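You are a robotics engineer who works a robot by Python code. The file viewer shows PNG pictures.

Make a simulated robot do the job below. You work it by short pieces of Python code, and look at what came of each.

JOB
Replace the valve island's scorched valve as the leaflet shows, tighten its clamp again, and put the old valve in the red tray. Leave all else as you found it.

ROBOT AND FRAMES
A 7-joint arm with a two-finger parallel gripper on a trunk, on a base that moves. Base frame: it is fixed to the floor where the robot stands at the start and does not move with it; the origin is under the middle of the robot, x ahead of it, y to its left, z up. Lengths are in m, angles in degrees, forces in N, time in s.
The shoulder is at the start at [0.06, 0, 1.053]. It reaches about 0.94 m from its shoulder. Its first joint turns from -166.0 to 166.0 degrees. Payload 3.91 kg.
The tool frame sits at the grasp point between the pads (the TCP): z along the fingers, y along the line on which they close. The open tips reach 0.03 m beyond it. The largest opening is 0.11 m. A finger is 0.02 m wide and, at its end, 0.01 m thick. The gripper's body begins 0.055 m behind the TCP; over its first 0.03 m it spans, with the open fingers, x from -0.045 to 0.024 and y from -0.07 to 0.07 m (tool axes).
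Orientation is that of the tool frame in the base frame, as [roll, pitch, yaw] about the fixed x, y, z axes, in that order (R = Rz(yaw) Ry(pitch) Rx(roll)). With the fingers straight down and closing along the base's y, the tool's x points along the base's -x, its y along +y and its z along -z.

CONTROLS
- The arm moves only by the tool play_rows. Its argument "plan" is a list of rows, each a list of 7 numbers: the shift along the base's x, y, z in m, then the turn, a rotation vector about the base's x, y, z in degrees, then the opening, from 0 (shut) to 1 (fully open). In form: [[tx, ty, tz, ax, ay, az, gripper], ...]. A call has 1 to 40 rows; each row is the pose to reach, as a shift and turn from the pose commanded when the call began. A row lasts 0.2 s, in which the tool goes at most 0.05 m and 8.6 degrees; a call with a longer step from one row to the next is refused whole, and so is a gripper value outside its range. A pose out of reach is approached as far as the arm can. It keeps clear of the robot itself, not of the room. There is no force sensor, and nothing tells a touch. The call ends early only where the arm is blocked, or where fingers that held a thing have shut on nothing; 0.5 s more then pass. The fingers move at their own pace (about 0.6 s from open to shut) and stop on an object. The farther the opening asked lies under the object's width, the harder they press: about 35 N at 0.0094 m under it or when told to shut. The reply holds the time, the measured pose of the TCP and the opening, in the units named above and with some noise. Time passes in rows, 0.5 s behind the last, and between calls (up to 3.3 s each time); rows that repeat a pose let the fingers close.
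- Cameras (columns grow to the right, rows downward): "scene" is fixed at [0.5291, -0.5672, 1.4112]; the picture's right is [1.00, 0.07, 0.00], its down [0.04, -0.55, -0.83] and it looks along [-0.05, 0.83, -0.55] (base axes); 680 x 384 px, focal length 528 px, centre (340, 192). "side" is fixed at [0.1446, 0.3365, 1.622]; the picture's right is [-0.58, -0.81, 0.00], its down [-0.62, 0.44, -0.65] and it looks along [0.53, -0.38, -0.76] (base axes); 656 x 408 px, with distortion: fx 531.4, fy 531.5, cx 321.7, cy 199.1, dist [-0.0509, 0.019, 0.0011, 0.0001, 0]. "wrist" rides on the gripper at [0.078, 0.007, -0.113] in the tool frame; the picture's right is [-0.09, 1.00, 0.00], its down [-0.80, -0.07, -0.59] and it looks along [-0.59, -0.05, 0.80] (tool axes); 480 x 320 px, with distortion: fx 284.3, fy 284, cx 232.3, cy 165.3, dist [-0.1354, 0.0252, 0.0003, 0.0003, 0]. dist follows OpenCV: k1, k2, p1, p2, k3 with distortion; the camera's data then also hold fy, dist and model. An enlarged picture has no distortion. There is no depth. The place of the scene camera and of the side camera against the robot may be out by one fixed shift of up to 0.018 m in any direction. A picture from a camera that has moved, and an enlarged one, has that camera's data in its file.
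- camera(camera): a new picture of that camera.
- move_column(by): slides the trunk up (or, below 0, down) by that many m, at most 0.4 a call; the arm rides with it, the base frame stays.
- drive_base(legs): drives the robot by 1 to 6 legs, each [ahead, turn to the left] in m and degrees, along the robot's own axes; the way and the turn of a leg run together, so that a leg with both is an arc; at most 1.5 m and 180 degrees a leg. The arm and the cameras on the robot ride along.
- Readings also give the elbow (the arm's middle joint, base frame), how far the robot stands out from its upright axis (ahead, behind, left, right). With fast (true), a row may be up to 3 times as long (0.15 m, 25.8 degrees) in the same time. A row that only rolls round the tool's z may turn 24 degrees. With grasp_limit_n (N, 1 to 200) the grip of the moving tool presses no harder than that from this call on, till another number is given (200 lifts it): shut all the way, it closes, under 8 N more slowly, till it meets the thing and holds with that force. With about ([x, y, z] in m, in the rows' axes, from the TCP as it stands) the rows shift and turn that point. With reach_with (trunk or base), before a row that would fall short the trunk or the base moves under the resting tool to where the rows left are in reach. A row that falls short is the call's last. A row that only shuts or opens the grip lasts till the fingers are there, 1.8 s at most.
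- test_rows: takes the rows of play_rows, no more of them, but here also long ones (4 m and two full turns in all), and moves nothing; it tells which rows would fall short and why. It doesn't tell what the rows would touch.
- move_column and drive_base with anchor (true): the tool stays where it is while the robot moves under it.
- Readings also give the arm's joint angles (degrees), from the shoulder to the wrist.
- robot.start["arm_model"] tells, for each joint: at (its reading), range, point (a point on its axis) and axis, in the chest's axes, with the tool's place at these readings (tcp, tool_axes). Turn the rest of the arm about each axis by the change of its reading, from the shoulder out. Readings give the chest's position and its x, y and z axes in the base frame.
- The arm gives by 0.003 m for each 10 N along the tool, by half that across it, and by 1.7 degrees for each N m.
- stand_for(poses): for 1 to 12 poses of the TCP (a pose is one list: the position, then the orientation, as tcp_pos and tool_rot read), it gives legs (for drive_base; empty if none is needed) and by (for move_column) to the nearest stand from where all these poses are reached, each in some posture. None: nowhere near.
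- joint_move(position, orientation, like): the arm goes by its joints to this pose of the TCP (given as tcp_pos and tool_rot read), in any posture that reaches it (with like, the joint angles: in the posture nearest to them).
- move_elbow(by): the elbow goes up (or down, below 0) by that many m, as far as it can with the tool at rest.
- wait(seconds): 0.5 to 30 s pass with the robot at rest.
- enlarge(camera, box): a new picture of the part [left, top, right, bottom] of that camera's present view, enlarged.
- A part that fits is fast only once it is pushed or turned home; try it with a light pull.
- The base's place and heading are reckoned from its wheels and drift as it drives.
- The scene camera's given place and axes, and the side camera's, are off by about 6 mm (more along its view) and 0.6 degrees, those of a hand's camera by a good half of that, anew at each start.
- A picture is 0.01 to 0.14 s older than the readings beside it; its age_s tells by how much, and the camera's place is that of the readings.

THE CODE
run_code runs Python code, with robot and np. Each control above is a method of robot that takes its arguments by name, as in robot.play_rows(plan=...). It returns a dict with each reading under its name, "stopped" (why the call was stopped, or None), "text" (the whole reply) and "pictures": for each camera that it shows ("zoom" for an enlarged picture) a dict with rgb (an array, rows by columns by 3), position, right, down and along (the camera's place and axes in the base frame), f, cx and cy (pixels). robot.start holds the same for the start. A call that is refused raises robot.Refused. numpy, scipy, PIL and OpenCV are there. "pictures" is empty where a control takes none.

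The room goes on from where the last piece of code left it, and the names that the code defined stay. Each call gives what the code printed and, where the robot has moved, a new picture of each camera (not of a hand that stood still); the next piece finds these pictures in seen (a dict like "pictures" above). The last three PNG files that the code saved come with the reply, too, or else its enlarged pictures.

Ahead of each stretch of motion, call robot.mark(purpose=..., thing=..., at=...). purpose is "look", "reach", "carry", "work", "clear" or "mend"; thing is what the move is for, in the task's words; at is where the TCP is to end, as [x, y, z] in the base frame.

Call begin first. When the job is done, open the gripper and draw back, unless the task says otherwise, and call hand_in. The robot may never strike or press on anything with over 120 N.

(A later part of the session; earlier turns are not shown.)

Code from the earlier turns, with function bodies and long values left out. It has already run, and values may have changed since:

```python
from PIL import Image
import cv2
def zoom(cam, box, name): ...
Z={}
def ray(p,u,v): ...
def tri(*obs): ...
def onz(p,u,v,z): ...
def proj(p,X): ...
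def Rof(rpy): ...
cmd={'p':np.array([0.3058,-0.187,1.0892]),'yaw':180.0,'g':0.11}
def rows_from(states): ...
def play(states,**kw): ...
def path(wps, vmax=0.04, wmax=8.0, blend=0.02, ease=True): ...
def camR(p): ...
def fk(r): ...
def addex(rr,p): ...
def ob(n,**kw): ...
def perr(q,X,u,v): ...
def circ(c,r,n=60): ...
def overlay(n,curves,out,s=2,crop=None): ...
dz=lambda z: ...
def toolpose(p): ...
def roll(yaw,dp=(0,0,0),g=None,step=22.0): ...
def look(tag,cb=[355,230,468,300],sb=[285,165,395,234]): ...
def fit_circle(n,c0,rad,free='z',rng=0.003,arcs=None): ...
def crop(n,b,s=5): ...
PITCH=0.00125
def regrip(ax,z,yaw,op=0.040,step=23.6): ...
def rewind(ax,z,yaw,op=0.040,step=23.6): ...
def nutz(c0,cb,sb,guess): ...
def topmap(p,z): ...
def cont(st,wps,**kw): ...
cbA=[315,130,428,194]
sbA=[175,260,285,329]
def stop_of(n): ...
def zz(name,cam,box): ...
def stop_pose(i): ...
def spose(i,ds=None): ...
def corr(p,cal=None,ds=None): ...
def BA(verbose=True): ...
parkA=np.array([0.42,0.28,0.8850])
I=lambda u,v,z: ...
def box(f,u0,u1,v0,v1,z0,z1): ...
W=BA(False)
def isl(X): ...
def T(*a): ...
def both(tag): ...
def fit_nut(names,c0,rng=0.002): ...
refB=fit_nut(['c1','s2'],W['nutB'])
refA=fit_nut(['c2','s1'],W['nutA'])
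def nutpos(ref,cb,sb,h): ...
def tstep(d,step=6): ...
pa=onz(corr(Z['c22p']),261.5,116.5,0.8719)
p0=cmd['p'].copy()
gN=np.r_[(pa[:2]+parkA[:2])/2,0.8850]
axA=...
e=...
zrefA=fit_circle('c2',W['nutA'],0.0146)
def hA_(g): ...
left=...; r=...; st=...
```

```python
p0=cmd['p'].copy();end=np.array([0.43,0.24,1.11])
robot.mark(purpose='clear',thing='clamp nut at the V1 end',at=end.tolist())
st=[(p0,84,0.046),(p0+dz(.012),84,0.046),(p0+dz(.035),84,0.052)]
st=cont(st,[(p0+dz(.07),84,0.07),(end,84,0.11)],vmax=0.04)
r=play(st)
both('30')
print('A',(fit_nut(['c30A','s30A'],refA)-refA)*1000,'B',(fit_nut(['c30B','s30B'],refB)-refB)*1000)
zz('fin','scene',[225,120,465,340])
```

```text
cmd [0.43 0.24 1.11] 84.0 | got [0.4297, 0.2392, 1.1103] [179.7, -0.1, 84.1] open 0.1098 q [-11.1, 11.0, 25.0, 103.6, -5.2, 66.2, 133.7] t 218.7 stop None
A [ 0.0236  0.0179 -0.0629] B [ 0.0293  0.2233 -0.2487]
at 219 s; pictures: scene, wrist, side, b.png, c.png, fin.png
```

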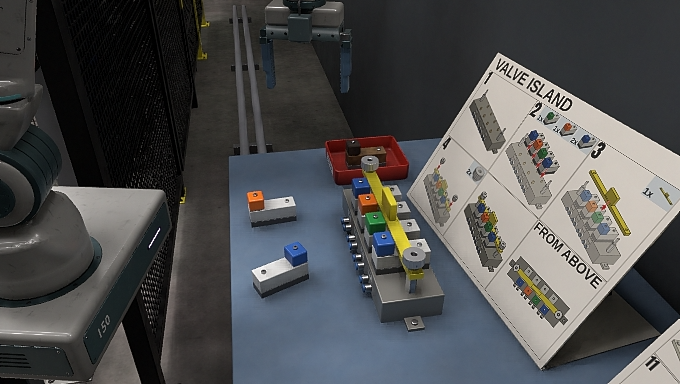

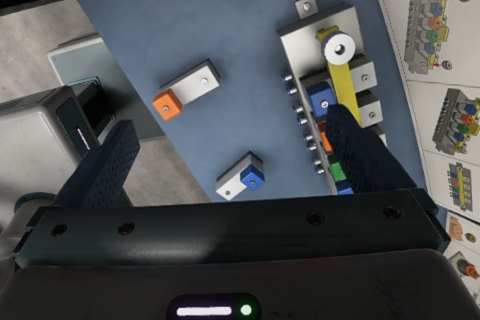

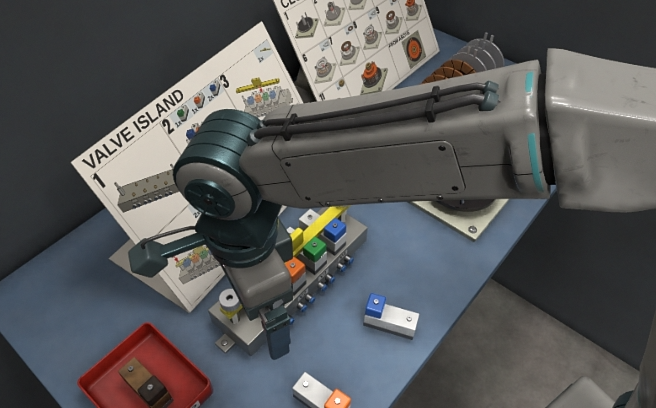

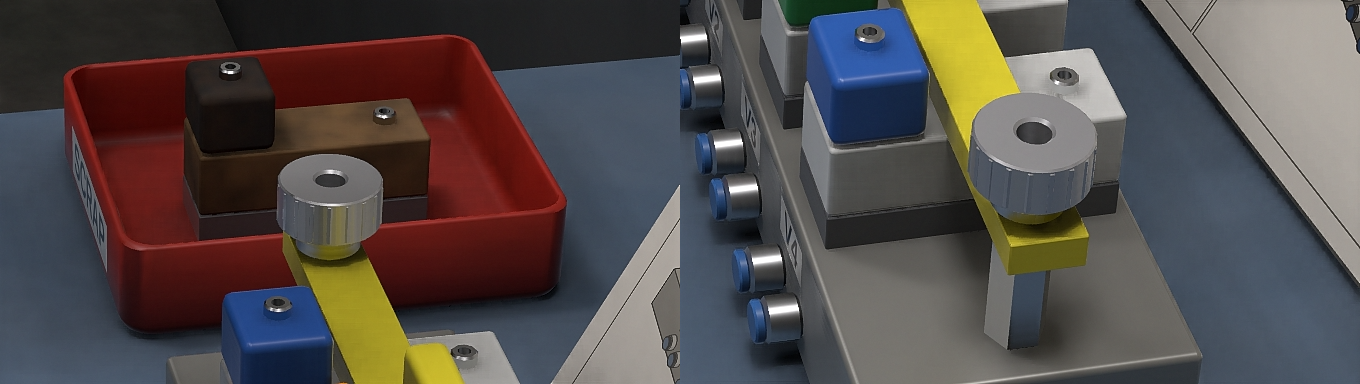

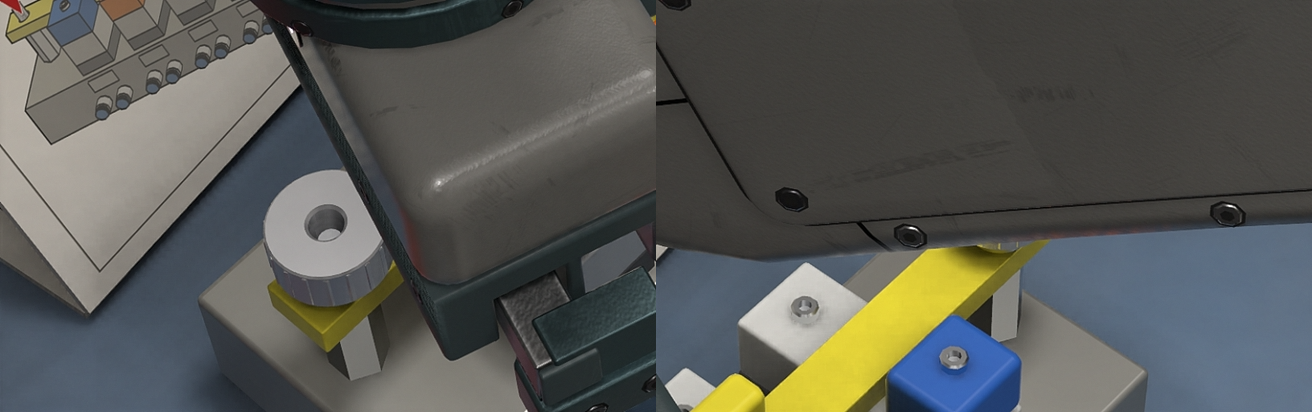

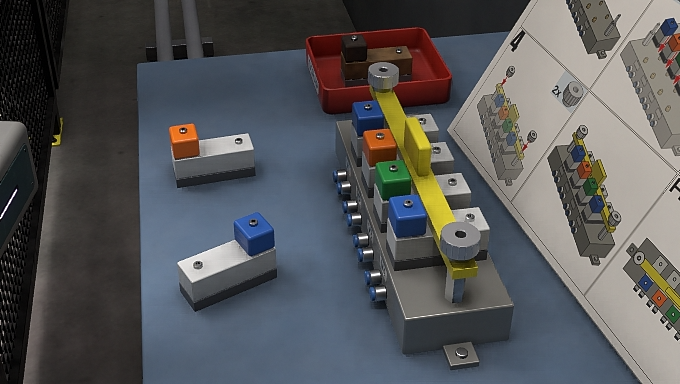

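Request:
hand_in()

```text
Handed in.
```

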